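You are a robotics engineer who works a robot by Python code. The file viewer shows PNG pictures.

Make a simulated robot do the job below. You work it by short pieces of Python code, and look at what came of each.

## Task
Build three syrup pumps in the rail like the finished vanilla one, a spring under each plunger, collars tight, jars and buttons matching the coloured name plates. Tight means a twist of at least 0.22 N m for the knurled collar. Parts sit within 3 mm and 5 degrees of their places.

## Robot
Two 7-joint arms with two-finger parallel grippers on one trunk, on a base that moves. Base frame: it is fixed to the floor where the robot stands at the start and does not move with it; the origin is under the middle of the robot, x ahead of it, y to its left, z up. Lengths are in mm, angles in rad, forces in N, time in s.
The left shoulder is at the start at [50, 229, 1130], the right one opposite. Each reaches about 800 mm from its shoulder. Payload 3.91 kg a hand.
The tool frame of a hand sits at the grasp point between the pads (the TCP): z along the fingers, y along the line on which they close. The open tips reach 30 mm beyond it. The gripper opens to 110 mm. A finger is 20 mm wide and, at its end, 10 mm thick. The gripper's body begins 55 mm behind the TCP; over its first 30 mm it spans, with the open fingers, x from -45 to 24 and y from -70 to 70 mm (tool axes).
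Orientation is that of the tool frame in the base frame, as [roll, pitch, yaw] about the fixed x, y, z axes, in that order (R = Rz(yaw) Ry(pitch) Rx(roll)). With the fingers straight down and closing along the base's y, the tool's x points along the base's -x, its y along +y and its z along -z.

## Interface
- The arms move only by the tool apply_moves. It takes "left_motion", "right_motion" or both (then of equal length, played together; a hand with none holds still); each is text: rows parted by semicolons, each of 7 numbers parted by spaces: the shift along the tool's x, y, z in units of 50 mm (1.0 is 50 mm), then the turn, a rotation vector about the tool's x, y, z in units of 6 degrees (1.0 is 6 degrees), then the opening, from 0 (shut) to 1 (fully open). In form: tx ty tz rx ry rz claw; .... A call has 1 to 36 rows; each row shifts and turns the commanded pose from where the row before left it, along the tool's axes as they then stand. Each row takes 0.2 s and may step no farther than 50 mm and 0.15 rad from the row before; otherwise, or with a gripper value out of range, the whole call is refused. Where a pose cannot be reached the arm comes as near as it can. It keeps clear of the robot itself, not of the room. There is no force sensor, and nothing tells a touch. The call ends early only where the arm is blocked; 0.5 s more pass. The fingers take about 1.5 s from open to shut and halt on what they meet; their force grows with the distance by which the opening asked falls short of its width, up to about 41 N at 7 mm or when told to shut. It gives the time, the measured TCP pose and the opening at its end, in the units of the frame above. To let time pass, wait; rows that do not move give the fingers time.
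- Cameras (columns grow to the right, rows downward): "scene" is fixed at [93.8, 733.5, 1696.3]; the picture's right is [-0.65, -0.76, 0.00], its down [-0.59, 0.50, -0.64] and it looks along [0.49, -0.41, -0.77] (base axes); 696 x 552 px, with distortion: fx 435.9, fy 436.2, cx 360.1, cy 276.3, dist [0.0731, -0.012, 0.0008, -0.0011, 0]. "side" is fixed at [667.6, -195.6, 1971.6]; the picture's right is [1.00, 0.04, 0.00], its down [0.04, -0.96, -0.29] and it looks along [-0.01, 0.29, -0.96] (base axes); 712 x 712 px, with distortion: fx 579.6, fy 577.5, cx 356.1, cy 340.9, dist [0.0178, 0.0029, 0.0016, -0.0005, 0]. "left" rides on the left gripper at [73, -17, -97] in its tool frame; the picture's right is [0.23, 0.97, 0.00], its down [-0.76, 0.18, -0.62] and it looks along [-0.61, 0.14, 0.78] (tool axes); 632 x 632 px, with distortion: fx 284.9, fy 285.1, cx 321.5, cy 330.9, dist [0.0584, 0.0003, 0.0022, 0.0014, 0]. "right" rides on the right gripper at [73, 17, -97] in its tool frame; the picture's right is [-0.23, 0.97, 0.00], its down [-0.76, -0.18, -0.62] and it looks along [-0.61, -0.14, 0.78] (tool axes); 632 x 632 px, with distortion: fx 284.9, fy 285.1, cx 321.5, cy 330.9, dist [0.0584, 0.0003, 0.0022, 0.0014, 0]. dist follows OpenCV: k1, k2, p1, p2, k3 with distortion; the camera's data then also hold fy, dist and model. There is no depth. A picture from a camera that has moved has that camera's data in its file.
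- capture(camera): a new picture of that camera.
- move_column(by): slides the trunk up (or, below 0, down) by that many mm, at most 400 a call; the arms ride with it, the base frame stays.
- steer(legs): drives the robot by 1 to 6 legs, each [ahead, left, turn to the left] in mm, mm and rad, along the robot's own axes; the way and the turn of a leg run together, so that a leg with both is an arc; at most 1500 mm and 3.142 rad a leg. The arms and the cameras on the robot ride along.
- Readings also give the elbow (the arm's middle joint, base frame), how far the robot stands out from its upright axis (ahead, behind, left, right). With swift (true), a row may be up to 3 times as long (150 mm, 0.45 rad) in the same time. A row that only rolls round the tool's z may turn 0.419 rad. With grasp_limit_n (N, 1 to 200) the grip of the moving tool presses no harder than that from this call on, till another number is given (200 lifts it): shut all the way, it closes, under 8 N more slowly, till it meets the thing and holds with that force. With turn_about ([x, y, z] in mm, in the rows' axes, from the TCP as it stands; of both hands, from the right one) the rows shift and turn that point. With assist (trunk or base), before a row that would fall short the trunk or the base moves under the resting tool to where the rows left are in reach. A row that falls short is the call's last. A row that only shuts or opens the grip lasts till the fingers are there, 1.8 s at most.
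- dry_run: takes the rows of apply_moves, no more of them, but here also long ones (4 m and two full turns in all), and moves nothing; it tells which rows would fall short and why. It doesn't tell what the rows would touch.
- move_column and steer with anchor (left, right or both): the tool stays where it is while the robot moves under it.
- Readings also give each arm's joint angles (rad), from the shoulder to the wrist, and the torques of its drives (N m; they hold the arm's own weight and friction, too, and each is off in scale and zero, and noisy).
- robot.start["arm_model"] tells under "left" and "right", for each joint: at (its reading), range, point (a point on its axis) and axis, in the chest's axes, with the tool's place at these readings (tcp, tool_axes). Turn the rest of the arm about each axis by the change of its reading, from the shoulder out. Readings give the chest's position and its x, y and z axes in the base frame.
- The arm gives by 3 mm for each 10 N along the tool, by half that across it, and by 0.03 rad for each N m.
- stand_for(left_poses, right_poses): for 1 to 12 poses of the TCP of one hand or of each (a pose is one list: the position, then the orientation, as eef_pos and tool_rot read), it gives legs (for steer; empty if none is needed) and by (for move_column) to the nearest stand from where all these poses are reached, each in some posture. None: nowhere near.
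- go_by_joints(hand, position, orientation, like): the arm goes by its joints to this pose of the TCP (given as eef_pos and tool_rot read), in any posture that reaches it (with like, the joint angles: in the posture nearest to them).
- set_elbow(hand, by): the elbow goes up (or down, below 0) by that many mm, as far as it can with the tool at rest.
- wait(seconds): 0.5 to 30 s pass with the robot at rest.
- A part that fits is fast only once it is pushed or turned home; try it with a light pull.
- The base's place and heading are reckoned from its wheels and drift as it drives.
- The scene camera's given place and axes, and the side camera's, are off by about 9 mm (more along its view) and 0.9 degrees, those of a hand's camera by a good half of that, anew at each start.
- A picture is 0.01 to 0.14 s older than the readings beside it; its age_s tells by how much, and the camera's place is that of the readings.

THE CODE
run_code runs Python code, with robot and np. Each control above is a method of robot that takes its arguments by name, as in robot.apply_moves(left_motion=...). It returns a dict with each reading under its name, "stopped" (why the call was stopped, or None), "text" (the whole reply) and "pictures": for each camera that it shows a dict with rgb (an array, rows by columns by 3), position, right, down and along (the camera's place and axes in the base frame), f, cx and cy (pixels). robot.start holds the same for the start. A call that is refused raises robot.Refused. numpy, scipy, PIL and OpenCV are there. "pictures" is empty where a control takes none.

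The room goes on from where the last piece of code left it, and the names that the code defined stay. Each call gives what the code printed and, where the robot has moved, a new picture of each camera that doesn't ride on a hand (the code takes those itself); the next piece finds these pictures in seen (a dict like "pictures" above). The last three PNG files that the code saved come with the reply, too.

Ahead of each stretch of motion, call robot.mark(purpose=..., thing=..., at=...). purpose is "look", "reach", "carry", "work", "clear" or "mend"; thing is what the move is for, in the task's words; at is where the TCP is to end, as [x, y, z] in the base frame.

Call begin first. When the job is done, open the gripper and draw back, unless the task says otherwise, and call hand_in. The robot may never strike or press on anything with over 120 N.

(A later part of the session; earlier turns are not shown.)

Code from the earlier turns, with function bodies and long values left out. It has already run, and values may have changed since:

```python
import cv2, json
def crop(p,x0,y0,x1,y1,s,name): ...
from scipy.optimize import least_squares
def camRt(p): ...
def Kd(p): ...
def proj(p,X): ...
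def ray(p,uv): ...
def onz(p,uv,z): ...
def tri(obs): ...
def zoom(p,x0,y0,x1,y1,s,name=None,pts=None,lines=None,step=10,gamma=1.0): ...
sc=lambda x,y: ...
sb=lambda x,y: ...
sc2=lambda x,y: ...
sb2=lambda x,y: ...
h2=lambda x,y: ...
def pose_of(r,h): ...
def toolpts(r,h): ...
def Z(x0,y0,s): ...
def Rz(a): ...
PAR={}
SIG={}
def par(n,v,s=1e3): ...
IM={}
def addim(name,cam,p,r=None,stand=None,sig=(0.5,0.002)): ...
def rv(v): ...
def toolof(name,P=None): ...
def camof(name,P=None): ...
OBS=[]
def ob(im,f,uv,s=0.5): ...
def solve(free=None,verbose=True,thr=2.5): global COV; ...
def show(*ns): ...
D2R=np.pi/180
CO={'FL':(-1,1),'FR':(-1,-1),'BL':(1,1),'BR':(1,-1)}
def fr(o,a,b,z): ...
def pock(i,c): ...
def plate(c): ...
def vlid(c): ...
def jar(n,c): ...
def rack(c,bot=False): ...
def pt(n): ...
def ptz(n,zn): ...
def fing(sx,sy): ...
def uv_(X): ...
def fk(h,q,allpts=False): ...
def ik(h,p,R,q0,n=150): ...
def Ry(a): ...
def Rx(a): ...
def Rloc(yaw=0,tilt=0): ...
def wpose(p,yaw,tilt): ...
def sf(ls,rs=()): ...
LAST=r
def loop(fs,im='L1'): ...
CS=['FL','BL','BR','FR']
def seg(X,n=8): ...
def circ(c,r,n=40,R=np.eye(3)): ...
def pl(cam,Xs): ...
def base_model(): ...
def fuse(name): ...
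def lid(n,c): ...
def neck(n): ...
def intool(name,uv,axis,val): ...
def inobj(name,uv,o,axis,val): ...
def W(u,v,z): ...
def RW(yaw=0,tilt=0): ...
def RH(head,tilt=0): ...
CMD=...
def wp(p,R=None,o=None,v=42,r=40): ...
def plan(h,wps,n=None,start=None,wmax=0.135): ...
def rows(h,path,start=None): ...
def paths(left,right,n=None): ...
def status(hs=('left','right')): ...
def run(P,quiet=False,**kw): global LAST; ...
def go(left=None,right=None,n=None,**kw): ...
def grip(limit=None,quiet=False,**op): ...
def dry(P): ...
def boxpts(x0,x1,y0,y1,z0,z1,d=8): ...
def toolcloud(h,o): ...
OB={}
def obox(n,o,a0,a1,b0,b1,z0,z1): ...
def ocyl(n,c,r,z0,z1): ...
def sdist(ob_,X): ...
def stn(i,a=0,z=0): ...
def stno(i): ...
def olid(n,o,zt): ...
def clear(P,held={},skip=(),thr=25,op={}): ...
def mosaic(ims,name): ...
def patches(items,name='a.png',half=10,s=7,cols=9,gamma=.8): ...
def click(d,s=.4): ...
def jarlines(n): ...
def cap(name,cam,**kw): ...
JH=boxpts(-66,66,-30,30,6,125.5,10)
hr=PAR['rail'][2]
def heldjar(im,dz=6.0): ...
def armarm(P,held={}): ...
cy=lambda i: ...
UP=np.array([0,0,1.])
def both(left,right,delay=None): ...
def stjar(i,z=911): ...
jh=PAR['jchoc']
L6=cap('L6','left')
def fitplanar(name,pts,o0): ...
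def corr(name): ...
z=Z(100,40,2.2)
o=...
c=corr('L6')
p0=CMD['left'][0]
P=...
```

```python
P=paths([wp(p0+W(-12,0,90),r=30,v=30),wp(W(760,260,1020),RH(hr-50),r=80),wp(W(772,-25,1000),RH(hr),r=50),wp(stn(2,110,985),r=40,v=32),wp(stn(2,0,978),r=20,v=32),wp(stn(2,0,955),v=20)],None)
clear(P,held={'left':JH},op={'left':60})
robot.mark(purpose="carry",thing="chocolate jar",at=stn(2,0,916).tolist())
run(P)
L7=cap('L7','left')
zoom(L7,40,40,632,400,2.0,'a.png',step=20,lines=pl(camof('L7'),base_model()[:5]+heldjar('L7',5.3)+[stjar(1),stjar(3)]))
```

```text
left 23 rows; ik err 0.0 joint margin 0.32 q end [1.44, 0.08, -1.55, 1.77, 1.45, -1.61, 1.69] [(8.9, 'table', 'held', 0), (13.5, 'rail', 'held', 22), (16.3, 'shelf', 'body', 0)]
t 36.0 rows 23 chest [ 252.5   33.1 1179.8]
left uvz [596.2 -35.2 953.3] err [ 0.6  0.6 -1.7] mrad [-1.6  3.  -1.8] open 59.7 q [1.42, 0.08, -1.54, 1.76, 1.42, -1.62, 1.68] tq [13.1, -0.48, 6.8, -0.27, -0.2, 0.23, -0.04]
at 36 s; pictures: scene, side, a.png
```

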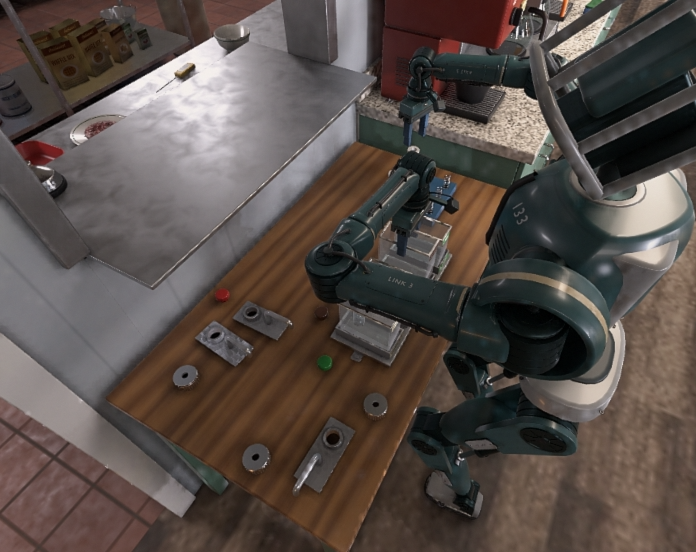

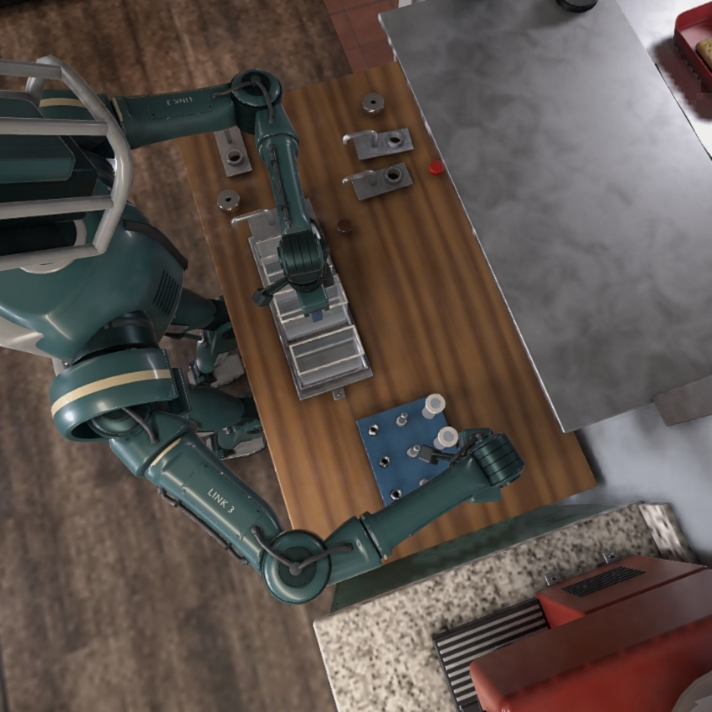

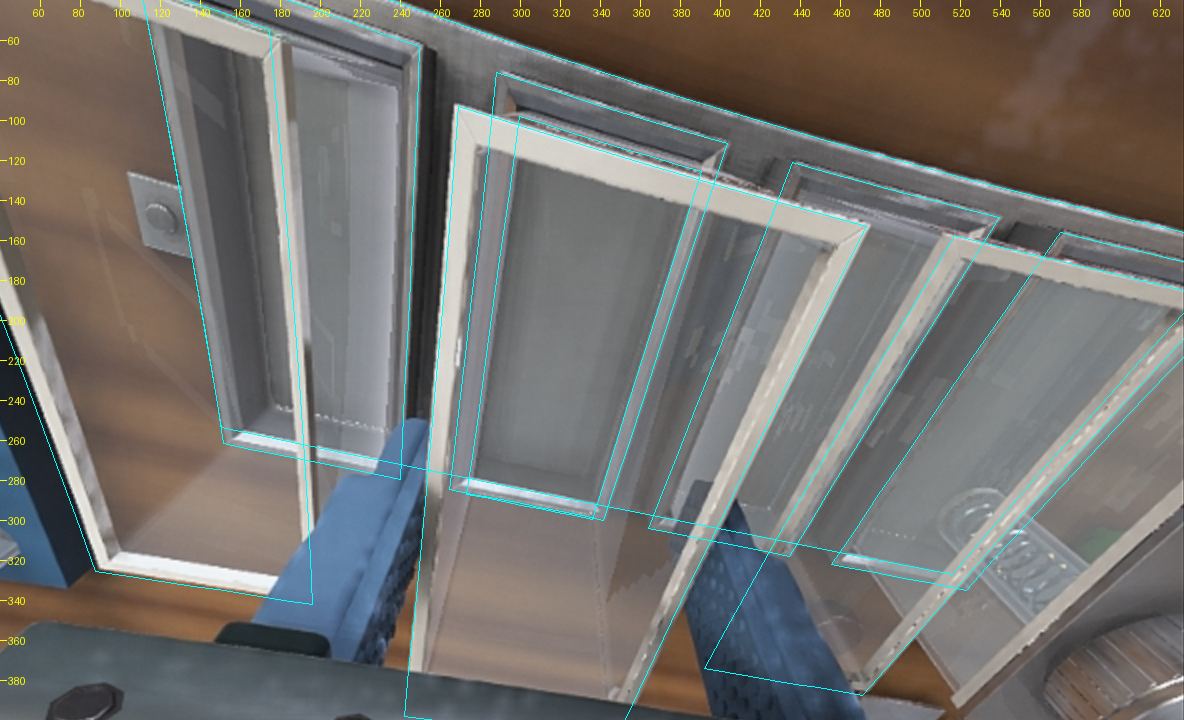

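```python
go(left=[wp(stn(2,-.3,935)+W(0,-.2,0),v=15,r=0),wp(stn(2,-.3,915.3)+W(0,-.2,0),v=10)])
assert LAST['left_eef_pos'][2]<919
robot.mark(purpose="clear",thing="chocolate jar",at=stn(2,0,985).tolist())
grip(left=78,quiet=True);obox('jar2',stno(2),-66,66,-30,30,791,911)
l1=PAR['lid1']
P=paths([wp(stn(2,0,1000),r=45),wp(W(575,150,1075),RH(hr-30),60,r=70),wp(fr(l1,-10,0,960),RH(l1[2]),42,r=50),wp(fr(l1,-26,0,900),RH(l1[2]),42,v=25)],None)
clear(P)
```

```text
t 37.3 rows 4 chest [ 252.9   32.2 1177.2]
left uvz [596.2 -36.2 915.5] err [ 0.9 -0.2  0.2] mrad [ 0.6 -2.  -4.8] open 59.7 q [1.37, 0.08, -1.61, 1.74, 1.36, -1.55, 1.67] tq [12.07, -0.7, 6.0, 0.13, -0.27, 0.4, 0.06]
left 19 rows; ik err 0.0 joint margin 0.12 q end [1.13, 1.72, -1.48, 2.14, 1.43, -1.24, -1.14] [(8.8, 'jar2', 'finger', 0), (15.7, 'jar3', 'finger', 0), (16.0, 'jar1', 'finger', 0), (23.2, 'btn0', 'finger', 6)]
at 38 s; pictures: scene, side
```

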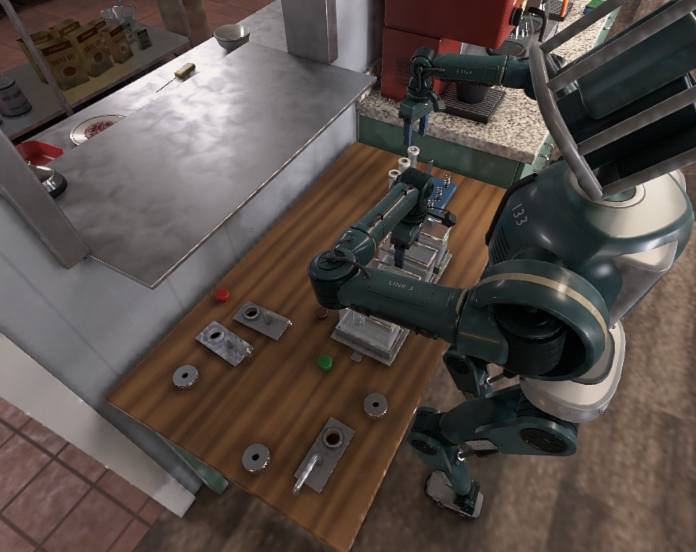

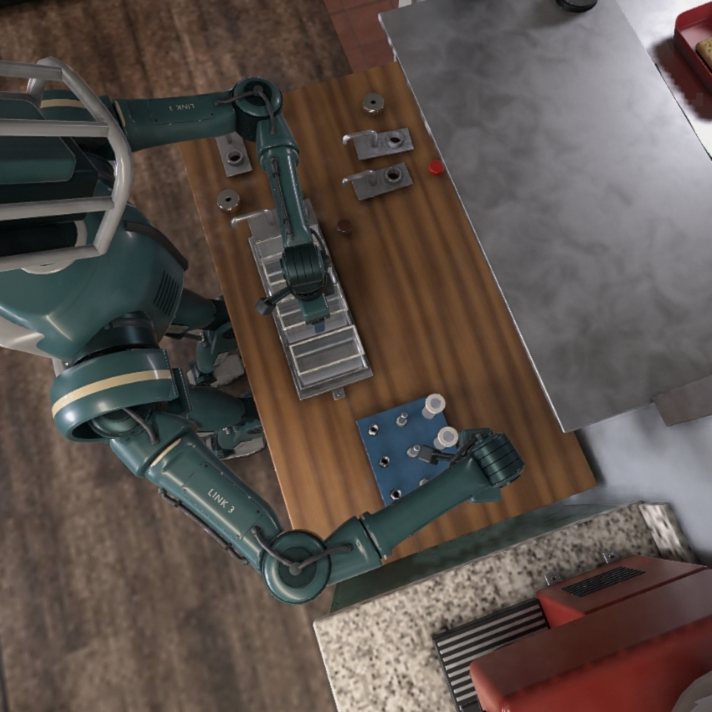

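```python
L8=cap('L8','left')
P=paths([wp(stn(2,0,1005),r=45),wp(W(590,140,1085),RH(hr-30),60,r=70),wp(fr(l1,-10,0,970),RH(l1[2]),42,r=50),wp(fr(l1,-26,0,895),RH(l1[2]),42,v=25)],None)
robot.mark(purpose="reach",thing="lid with spout",at=fr(l1,-26,0,835).tolist())
run(P)
L9=cap('L9','left')
def lidlines(o,zt):
    return [seg([fr(o,a,b,zt) for a,b in((-66,30),(-66,-30),(66,-30),(66,30),(-66,30))]),circ(fr(o,28,0,zt+13.6),19),circ(fr(o,28,0,zt+13.6),13.8),seg([fr(o,a,0,zt+z) for a,z in((-22,0),(-22,42),(-32,52),(-84,52),(-92,44),(-92,33))])]
zoom(L9,150,0,520,390,2.6,'a.png',step=20,lines=pl(camof('L9'),lidlines(l1,PAR['lidd'][2])))
```

```text
t 42.0 rows 19 chest [ 251.9   33.4 1177.3]
left uvz [546.  463.7 893.8] err [ 0.2 -0.2 -1.2] mrad [ 1.  -0.6  2.5] open 41.9 q [1.17, 1.71, -1.54, 2.13, 1.41, -1.23, -1.13] tq [4.67, 3.75, 5.52, -0.32, -0.29, 0.14, 0.04]
at 42 s; pictures: scene, side, a.png
```

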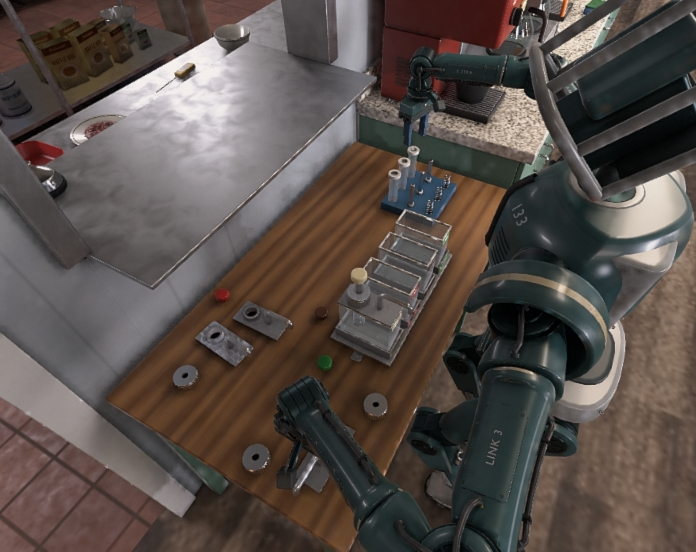

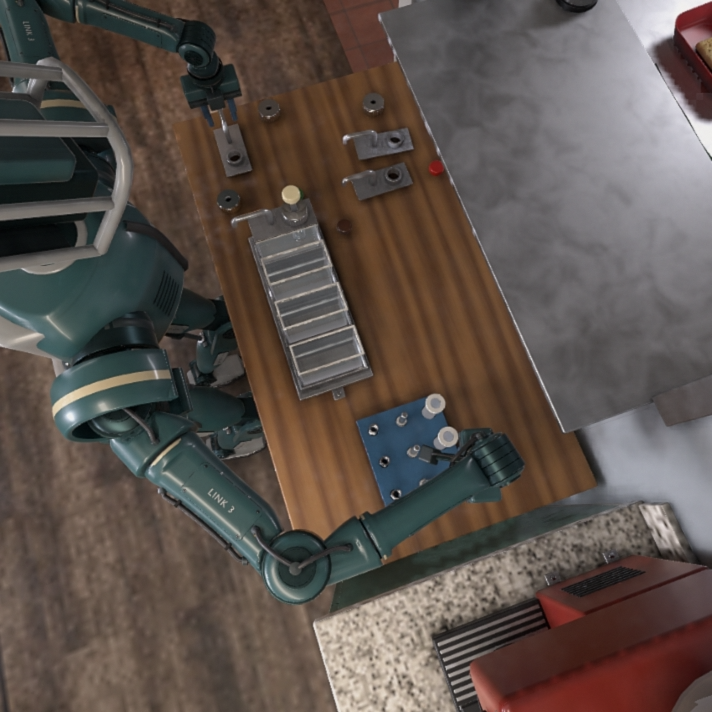

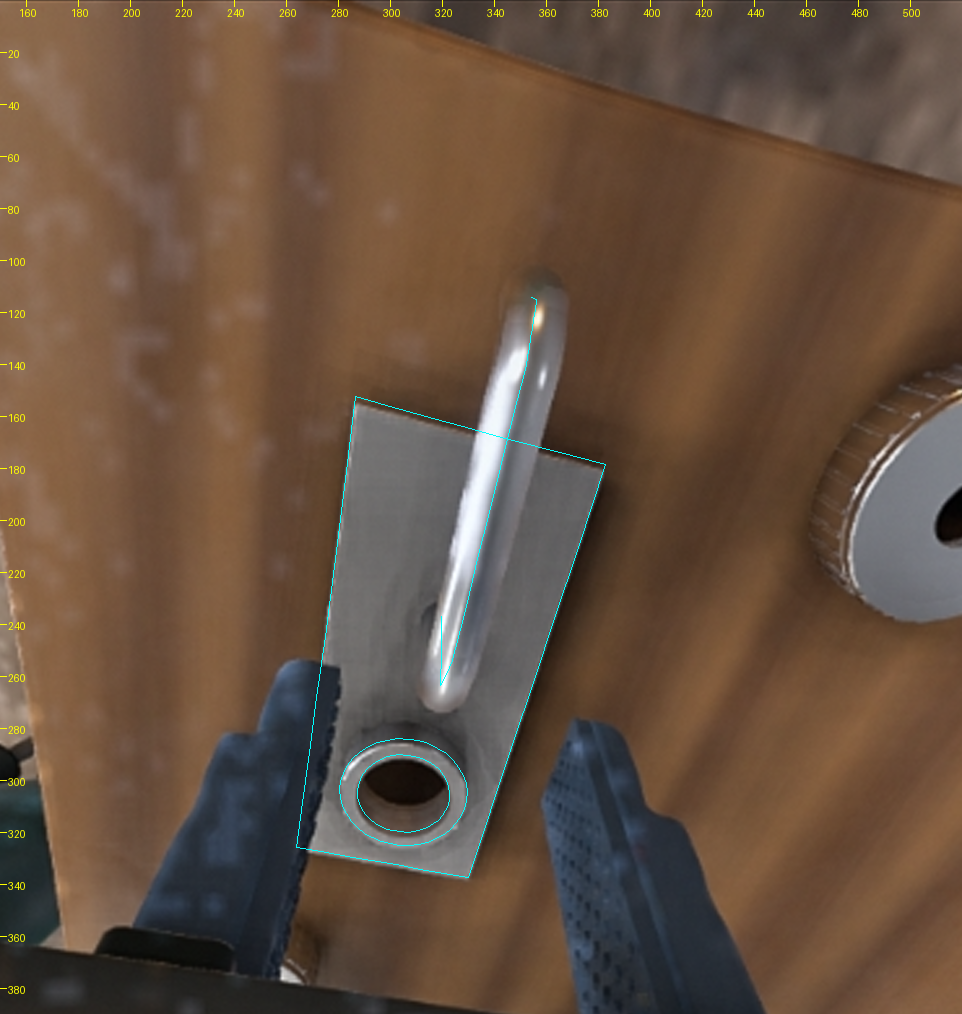

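```python
go(left=[wp(fr(l1,-26,0,836),RH(l1[2]),30,v=25)],quiet=True)
grip(38,left=0)
L10=cap('L10','left')
for i in(1,2,3): par(f'sj{i}',stno(i))
par('zrim',911)
def rim(i,c): return lambda P,im: fr(P[f'sj{i}'],CO[c][0]*66,CO[c][1]*30,P['zrim'][0])
it=[('L10',f) for f in[lid('lid1','FL'),lid('lid1','FR'),lid('lid1','BL'),lid('lid1','BR')]]
it+=[('L8',f) for f in[rim(2,'FL'),rim(2,'FR'),rim(3,'FL'),rim(3,'BR'),rim(1,'FR'),plate('FR'),pock(2,'FR'),pock(2,'FL'),pock(3,'FL'),pock(3,'BR')]]
it+=[('L7',f) for f in[rim(3,'FL'),rim(3,'BR'),rim(1,'FR'),rim(1,'BR'),pock(2,'FR'),pock(2,'FL'),pock(3,'FL'),pock(3,'BR'),pock(1,'FR'),pock(2,'BR')]]
patches(it,cols=8,half=12,s=6)
```

```text
t 44.0 rows 1 chest [ 251.8   33.4 1177.3]
left uvz [546.7 464.3 834.8] err [ 0.9  0.4 -1.2] mrad [2.1 4.5 1.5] open 11.0 q [1.06, 1.62, -1.62, 2.05, 1.31, -1.07, -1.09] tq [4.99, 5.25, 4.94, 0.17, -0.3, 0.28, -0.02]
at 44 s; pictures: scene, side, a.png
```

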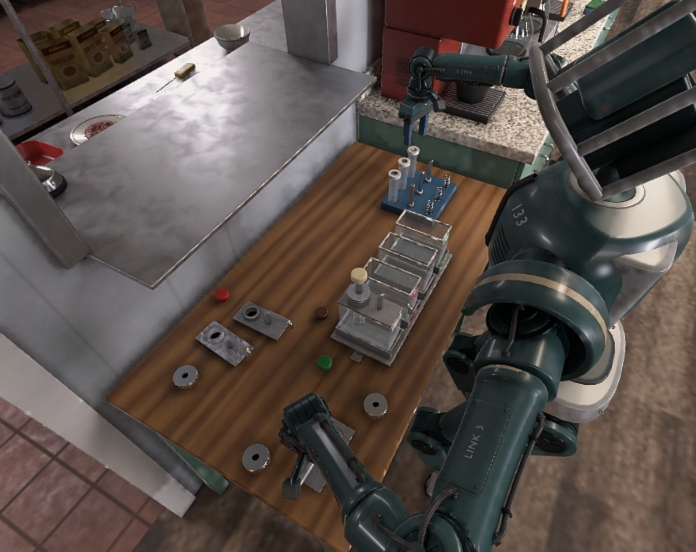

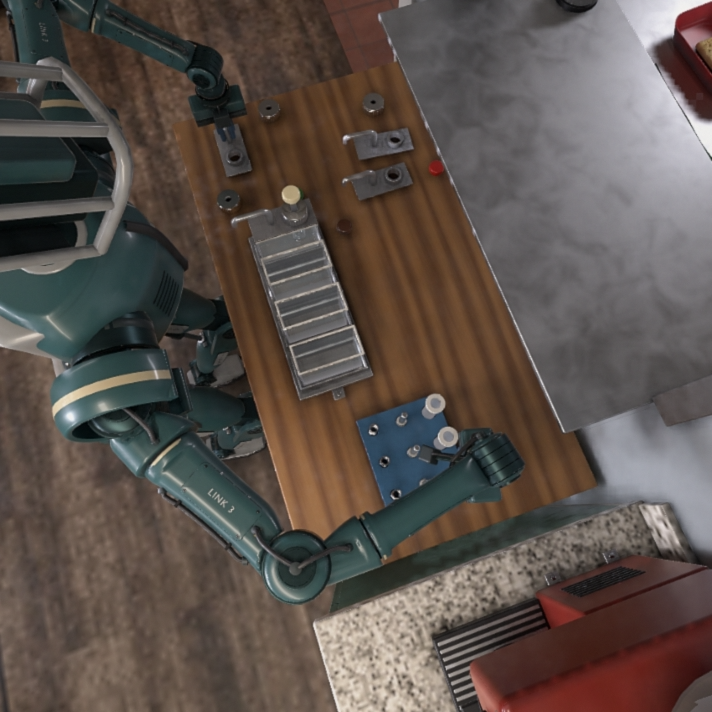

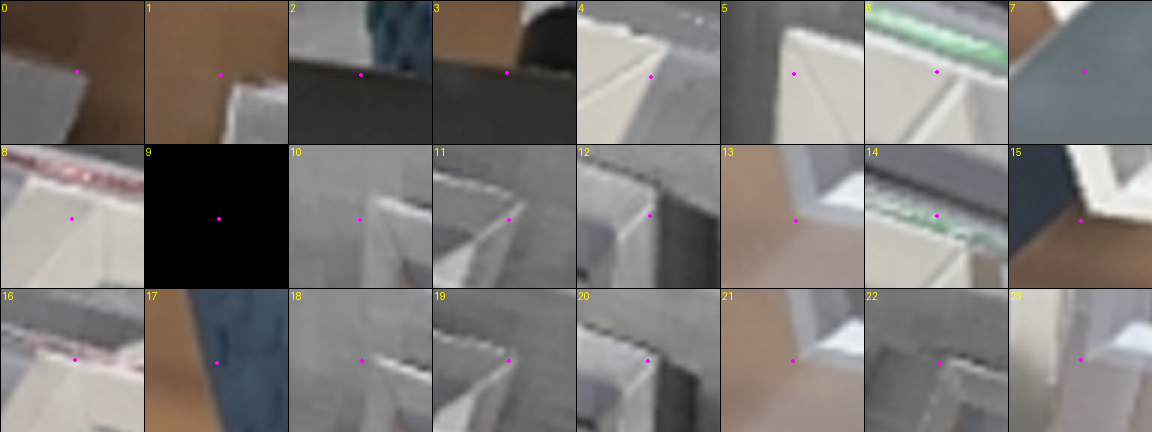

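```python
click({0:(90,79),1:(233,84),4:(672,48),5:(786,29),6:(962,75),8:(104,196),10:(372,196),11:(526,202),12:(658,191),13:(796,216),14:(968,243),15:(1085,214),16:(83,363),18:(370,354),19:(514,355),20:(659,353),21:(800,358),22:(945,360),23:(1084,358)})
for i in(1,2,3): SIG[f'sj{i}']=np.array([2,2,.5])
solve(thr=4);show('c_left','zt','rail','pock','vlid','lidd','zrim','n_L7','n_L8','n_L10')
for i in(1,2,3): print(i,uv_([*(PAR[f'sj{i}'][:2]-stn(i)[:2]),0])[:2],PAR[f'sj{i}'][2].round(2))
for n in('L7','L8','L10'): print(n,'cmd-true',uv_(corr(n)))
tp,tR=toolof('L10');print('lid centre in tool',tR.T@(fr(PAR['lid1'],0,0,PAR['lidd'][2])-tp))
LH=np.vstack([boxpts(-92,40,-30,30,45,56,8),boxpts(-4,72,-6,6,-12,14,8)])
for k in('lid1','lid1_spout','lid1_neck'): OB.pop(k)
p0=CMD['left'][0];ZL=PAR['zrim'][0]+3+45.3
P=paths([wp(p0+W(0,0,90),r=50,v=35),wp(W(735,260,1010),RH(hr-35),r=80),wp(W(740,60,1020),RH(hr),r=80),wp(stn(3,-15,1010),r=25),wp(fr(PAR['sj3'],-26,0,ZL+22),RH(PAR['sj3'][2]),v=20)],None)
clear(P,held={'left':LH},op={'left':11})
```

```text
rms 0.42 n 297
c_left [-3.892, 0.3504, 1.8623, -0.0032, -0.0052, 0.0] +- [0.47, 0.29, 0.96, 0.0, 0.0, 0.0]
zt [779.37] +- [1.31]
rail [551.68, 225.01, 20.86] +- [0.48, 0.38, 0.06]
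pock [96.04, 71.81, 36.84, 816.43] +- [0.14, 0.12, 0.08, 1.03]
vlid [65.84, 29.84, 914.48] +- [0.21, 0.19, 1.11]
lidd [66.22, 29.89, 790.48] +- [0.16, 0.1, 1.04]
zrim [911.16] +- [1.08]
n_L7 [0.2365, -0.3383, 0.4353, 0.0004, -0.0015, 0.0016] +- [0.45, 0.5, 0.52, 0.0, 0.0, 0.0]
n_L8 [1.1611, 0.2301, -0.5253, -0.0013, -0.0009, 0.0002] +- [0.42, 0.47, 0.51, 0.0, 0.0, 0.0]
n_L10 [-0.9141, -0.1726, -0.3683, -0.0001, 0.0001, -0.0006] +- [0.61, 0.66, 0.72, 0.0, 0.0, 0.0]
1 [ 0.1 -0.3] 20.89
2 [-0.1 -0.8] 20.78
3 [0.8 0.2] 20.33
L7 cmd-true [-0.8 -0.2  1.2]
L8 cmd-true [-0.4  0.4  1.4]
L10 cmd-true [-0.2 -1.   1.5]
lid centre in tool [-27.1   0.   44. ]
left 23 rows; ik err 0.0 joint margin 0.16 q end [1.43, -0.24, -1.47, 1.49, 1.42, -1.7, 1.71] [(9.3, 'table', 'held', 0), (14.5, 'jar3', 'held', 22)]
at 44 s; pictures: none, as the robot has not moved
```

```python
ZL=958.5
P=paths([wp(p0+W(0,0,90),r=50,v=35),wp(W(735,260,1010),RH(hr-35),r=80),wp(W(740,60,1020),RH(hr),r=80),wp(stn(3,-15,1010),r=25),wp(fr(PAR['sj3'],-27,0,ZL+20),RH(PAR['sj3'][2]),v=20)],None)
robot.mark(purpose="carry",thing="lid for the lime jar",at=fr(PAR['sj3'],-27,0,ZL).tolist())
run(P)
L11=cap('L11','left')
def intoolpts(im,X): tp,tR=toolof(im);return np.array(X,float)@tR.T+tp
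def rimline(i): return seg(loop([rim(i,c) for c in CS]))
hl=seg([[-27.1+a,b,44] for a,b in((-66,30),(-66,-30),(66,-30),(66,30),(-66,30))])
zoom(L11,160,60,632,410,2.4,'a.png',step=20,lines=pl(camof('L11'),[intoolpts('L11',hl),rimline(3),rimline(2)]+base_model()[2:5]))
```

```text
t 49.2 rows 24 chest [ 252.4   33.6 1180.4]
left uvz [ 568.7 -132.5  976.6] err [-0.4 -1.4 -1.9] mrad [ 2.6  3.  -2.2] open 11.0 q [1.44, -0.24, -1.5, 1.49, 1.44, -1.66, 1.72] tq [12.13, -0.78, 6.74, 0.21, -0.27, 0.2, 0.05]
at 49 s; pictures: scene, side, a.png
```

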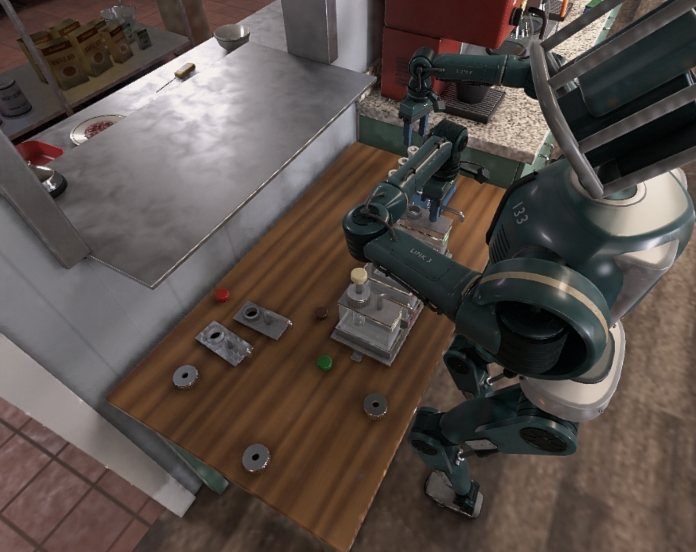

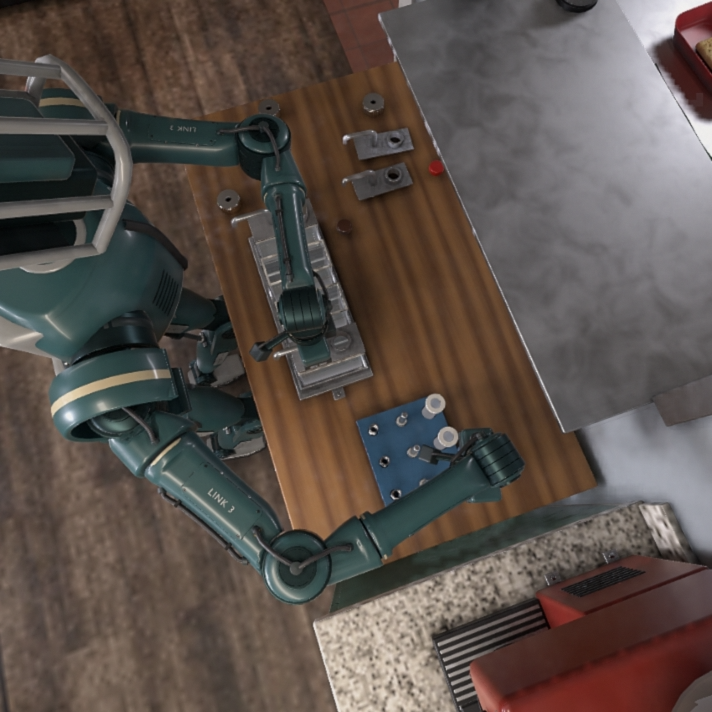

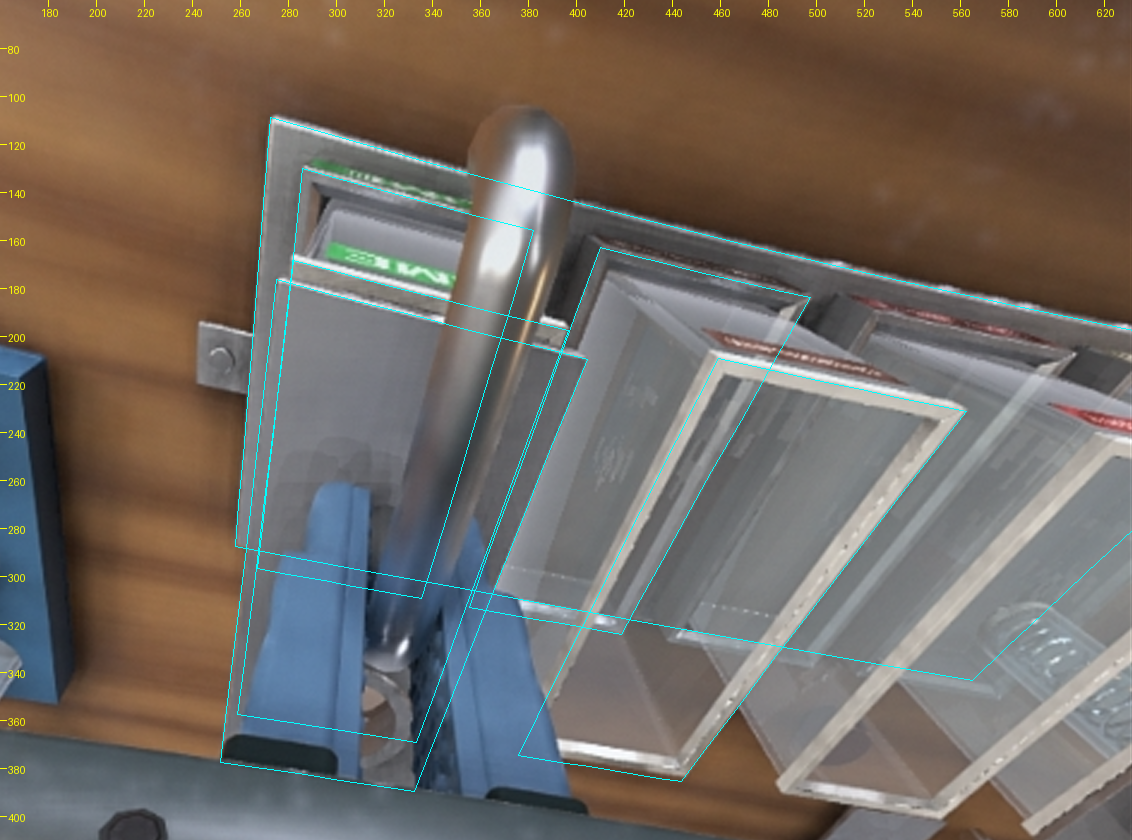

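```python
c=corr('L11');c[2]=0;print(uv_(c))
tgt=fr(PAR['sj3'],-27,0,0)+c
go(left=[wp(tgt+970*UP,v=8,r=0),wp(tgt+957.5*UP,v=6)])
L12=cap('L12','left')
zoom(L12,220,110,500,410,3.2,'a.png',step=20,lines=pl(camof('L12'),[lidlines(PAR['sj3'],914.4)[0],rimline(2)]))
```

```text
[0.3 1.2 0. ]
t 50.3 rows 4 chest [ 252.2   34.  1179.8]
left uvz [ 569.5 -129.6  960.1] err [0.1 0.3 2.6] mrad [-2.6  0.  -2.2] open 11.0 q [1.41, -0.23, -1.53, 1.49, 1.41, -1.63, 1.71] tq [10.75, -0.17, 4.72, -0.96, -0.35, 0.06, -0.14]
at 50 s; pictures: scene, side, a.png
```

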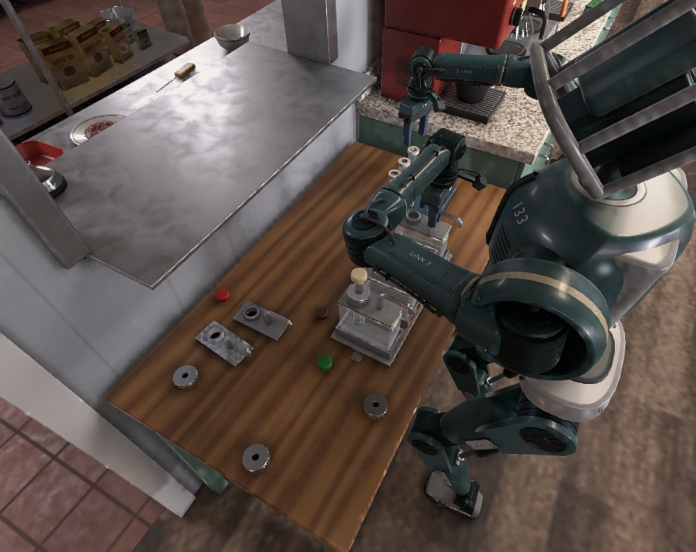

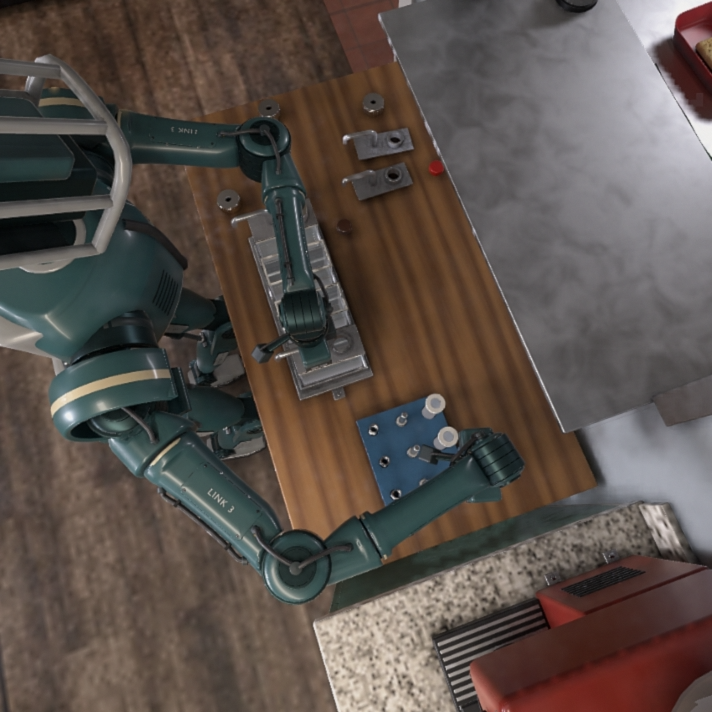

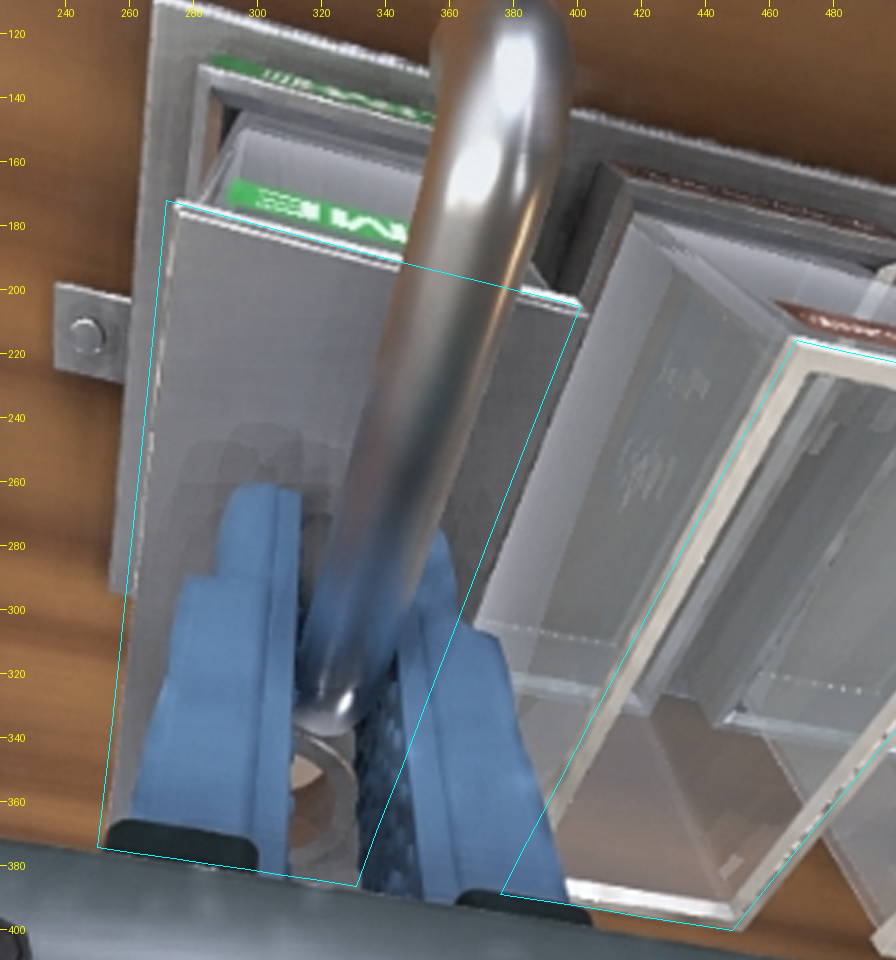

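```python
robot.mark(purpose="work",thing="press the lid home",at=(tgt+958*UP).tolist())
go(left=[wp(tgt+952.5*UP,v=3)])
L13=cap('L13','left')
def flow(a,b,box):
    x0,y0,x1,y1=box;g=lambda p:cv2.cvtColor(np.ascontiguousarray((IM[p]['p'] if isinstance(p,str) else p)['rgb']),cv2.COLOR_RGB2GRAY).astype(np.float32)
    A,B=g(a),g(b);m=14;t=A[y0:y1,x0:x1];r=cv2.matchTemplate(B[y0-m:y1+m,x0-m:x1+m],t,cv2.TM_CCOEFF_NORMED);j,i=np.unravel_index(r.argmax(),r.shape)
    f=lambda a,b,c:.5*(a-c)/(a-2*b+c)
    if 0<i<2*m and 0<j<2*m: return np.round([i-m+f(*r[j,i-1:i+2]),j-m+f(*r[j-1:j+2,i]),r.max()],2).tolist()
    return [i-m,j-m,float(r.max())]
for n,b in(('lid corner',(385,195,410,220)),('choc rim FR',(455,205,485,235)),('choc rim FL',(560,225,590,255)),('choc rim BL',(435,385,460,405)),('rail tab',(230,192,260,235))): print(n,flow('L12','L13',b))
```

```text
t 50.9 rows 2 chest [ 250.8   34.7 1180.1]
left uvz [ 569.4 -129.7  960.1] err [0.1 0.2 7.6] mrad [-2.6  0.  -2.2] open 11.0 q [1.41, -0.23, -1.53, 1.49, 1.41, -1.63, 1.71] tq [7.47, -0.62, 1.31, -1.56, -0.67, 0.31, -0.07]
lid corner [0.01, -0.0, 1.0]
choc rim FR [0.02, 0.01, 1.0]
choc rim FL [0.1, -0.01, 0.99]
choc rim BL [0.01, 0.04, 1.0]
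rail tab [-0.06, 0.05, 0.99]
at 51 s; pictures: scene, side
```

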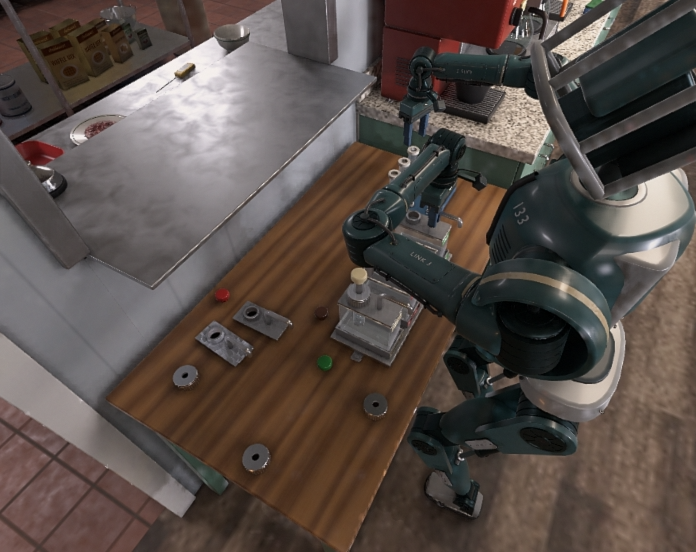

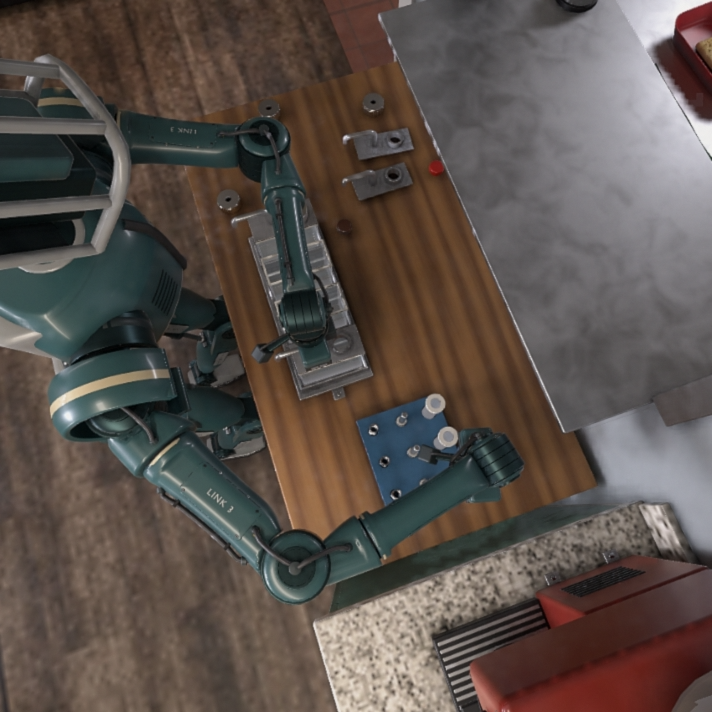

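```python
it=[('L13',f) for f in[plate('FR'),pock(3,'FR'),pock(2,'FR'),rim(2,'FR'),rim(2,'FL'),rim(2,'BL'),rim(1,'BR'),rack('FL')]]
patches(it,cols=8,half=12,s=6)
```

```text
at 51 s; pictures: a.png
```

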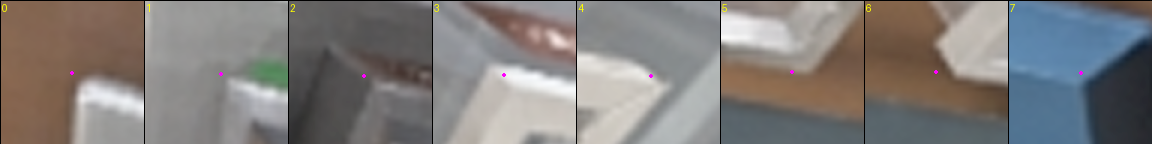

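```python
click({0:(78,84),1:(226,81),2:(372,84),3:(513,81),4:(671,84),5:(806,72),6:(953,76),7:(1085,84)})
def solve_im(name,extra=()):
    global OBS
    keep=OBS;OBS=[o for o in keep if o[0]==name]
    try: solve(['n_'+name,*extra])
    finally: OBS=keep
    tp,tR=toolof(name);print(name,'n',uv_(PAR['n_'+name][:3]),1000*uv_(PAR['n_'+name][3:]),'true tcp',uv_(tp),'cmd-true',uv_(corr(name)))
solve_im('L13')
print('lid centre',uv_(intoolpts('L13',[-27.1,0,44])),'jar',uv_([*PAR['sj3'][:2],PAR['zrim'][0]]))
```

```text
rms 0.44 n 8
L13 n [-0.4 -1.1 -0.8] [ 0.9  0.5 -4. ] true tcp [ 569.4 -130.6  959.4] cmd-true [-0.   0.8 -6.9]
lid centre [ 596.5 -131.2  915.4] jar [ 596.1 -131.4  911.2]
at 51 s; pictures: none, as the robot has not moved
```

```python
robot.mark(purpose="clear",thing="lid on the lime jar",at=(tgt+1020*UP).tolist())
go(left=[wp(tgt+960.5*UP,v=10)],quiet=True);grip(left=36,quiet=True)
olid('lidS3',PAR['sj3'],915)
l2=PAR['lid2'];TL=20
def along(R,d): return R[:,2]*d
g2=fr(l2,-29,0,790.5+43);R2_=RH(l2[2],TL)
P=paths([wp(tgt+1025*UP,r=35),wp(W(740,40,1030),RH(hr,8),40,r=90),wp(g2-along(R2_,110),R2_,r=40),wp(g2-along(R2_,55),v=25)],None)
clear(P)
robot.mark(purpose="reach",thing="second lid",at=g2.tolist())
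```

```text
left 16 rows; ik err 0.0 joint margin 0.17 q end [1.27, 0.76, -1.52, 1.63, 1.05, -1.22, 0.97] [(4.3, 'btn0', 'cam', 11), (10.0, 'lidS3_spout', 'finger', 1), (14.4, 'lid2_spout', 'finger', 15), (21.8, 'vlid', 'cam', 15), (23.8, 'lidS3', 'finger', 0), (23.9, 'jar0', 'cam', 15)]
at 52 s; pictures: scene, side
```

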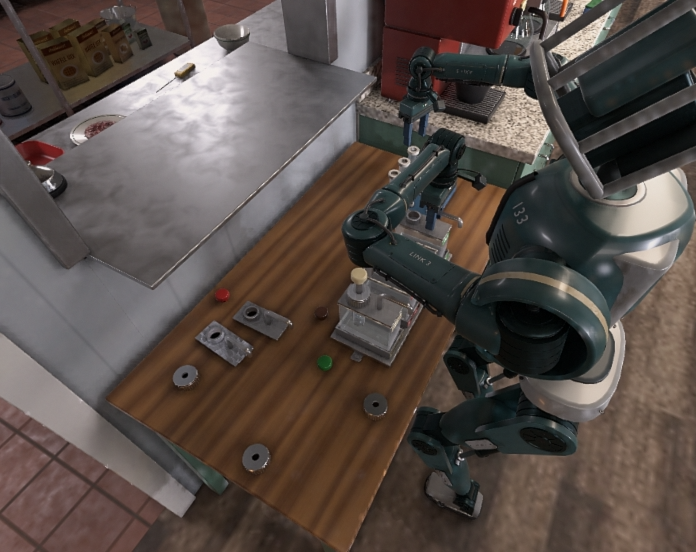

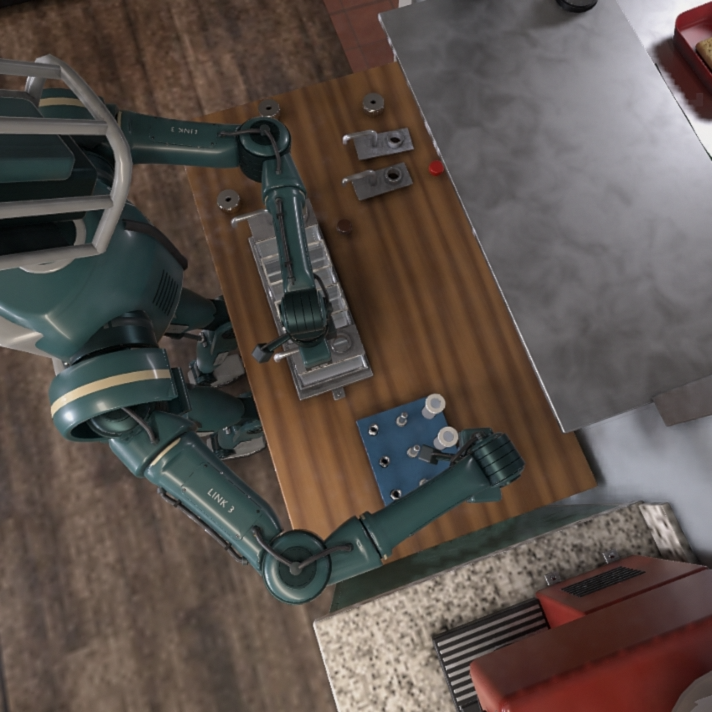

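```python
TL=12;g2=fr(l2,-28,0,790.5+44);R2_=RH(l2[2],TL)
P=paths([wp(tgt+1025*UP,r=35),wp(W(750,90,1035),RH(hr,6),40,r=90),wp(g2-along(R2_,150),R2_,r=50),wp(g2-along(R2_,58),v=25)],None)
clear(P)
run(P)
L14=cap('L14','left')
zoom(L14,200,60,460,390,3,'a.png',step=20,lines=pl(camof('L14'),lidlines(l2,PAR['lidd'][2])))
```

```text
left 17 rows; ik err 0.0 joint margin 0.17 q end [1.28, 0.69, -1.46, 1.48, 1.2, -1.33, 0.83] [(9.9, 'lidS3_spout', 'finger', 1), (17.8, 'lid2_spout', 'finger', 16), (23.9, 'lidS3', 'finger', 0)]
t 56.4 rows 17 chest [ 253.3   33.3 1179.2]
left uvz [809.2 246.  890. ] err [ 1.1  0.8 -1.2] mrad [ 4.4  5.5 -5.3] open 39.5 q [1.28, 0.69, -1.46, 1.48, 1.21, -1.34, 0.82] tq [15.49, 1.48, 6.4, 0.52, -0.38, 0.3, 0.05]
at 56 s; pictures: scene, side, a.png
```

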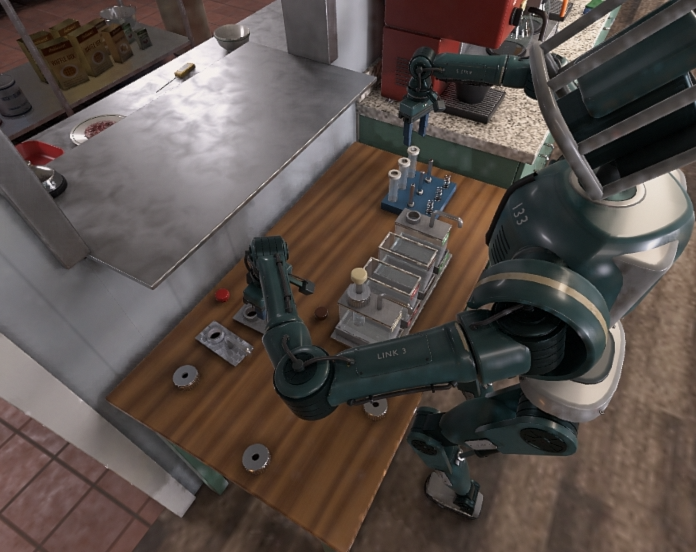

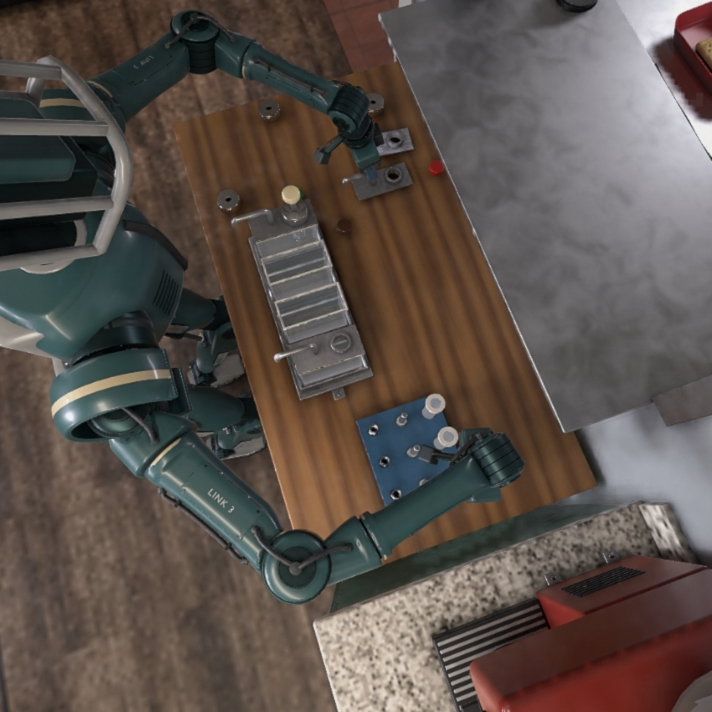

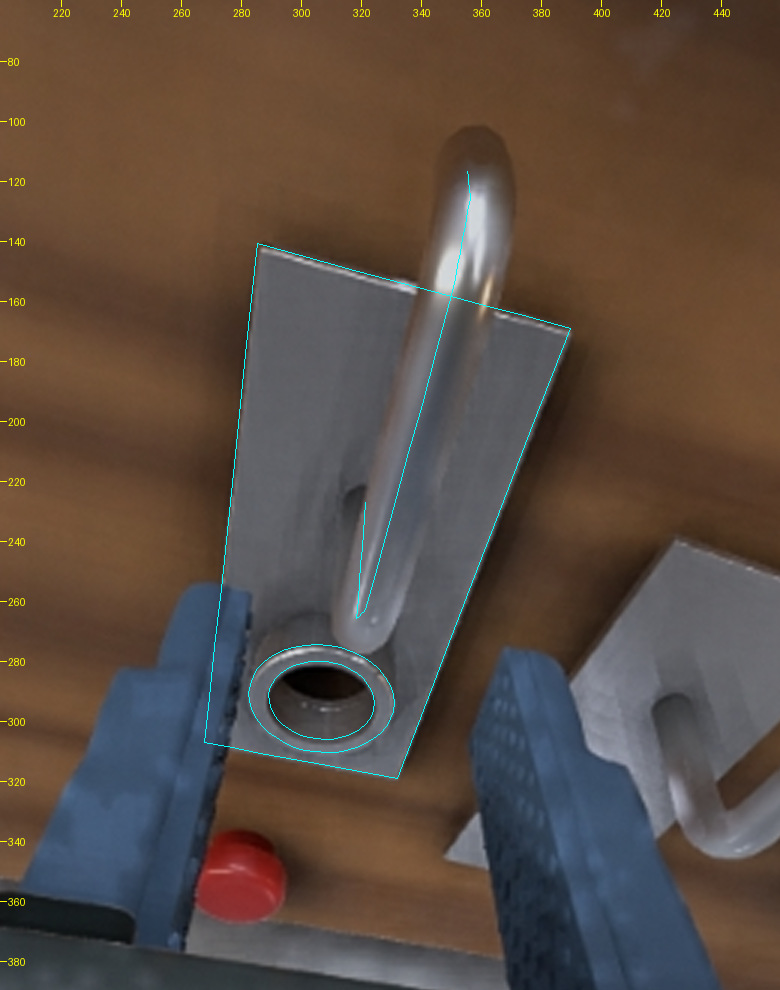

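```python
def picklid(n,g,R,tag):
    c=corr(tag);c[2]=1.2
    go(left=[wp(g+c,R,30,v=25)],quiet=True);grip(38,left=0)
    assert 9<LAST['left_opening']<13
    for k in(n,n+'_spout',n+'_neck'): OB.pop(k)
    o=PAR[n];Q=Rz(o[2]*D2R);X=np.vstack([boxpts(-66,66,-30,30,-11,0,8),boxpts(-98,-16,-6,6,30,58,8),boxpts(9,47,-19,19,0,14,8)])
    return (X@Q.T+fr(o,0,0,790.5)-g)@R
LH=picklid('lid2',g2,R2_,'L14')
p0=CMD['left'][0];s=PAR['sj2'];Rp=RH(s[2],TL);tg=fr(s,-28,0,0)
P=paths([wp(p0+W(-25,0,150),r=50,v=38),wp(W(745,110,1030),Rp,r=70),wp(W(660,-30,1020),r=60),wp(tg+1010*UP,r=25),wp(tg+(959+20)*UP,v=20)],None)
clear(P,held={'left':LH},op={'left':11})
```

```text
t 58.6 rows 1 chest [ 253.3   33.3 1179.5]
left uvz [821.  244.7 834. ] err [ 2.  -0.1 -1.7] mrad [-3.5  0.4 -5. ] open 10.8 q [1.21, 0.63, -1.5, 1.34, 1.17, -1.21, 0.78] tq [15.52, 0.88, 5.83, 0.21, -0.36, 0.32, 0.01]
left 17 rows; ik err 0.0 joint margin 0.24 q end [1.44, 0.04, -1.52, 1.96, 1.27, -1.73, 1.89] [(9.2, 'table', 'held', 0), (13.0, 'jar2', 'held', 16)]
at 59 s; pictures: scene, side
```

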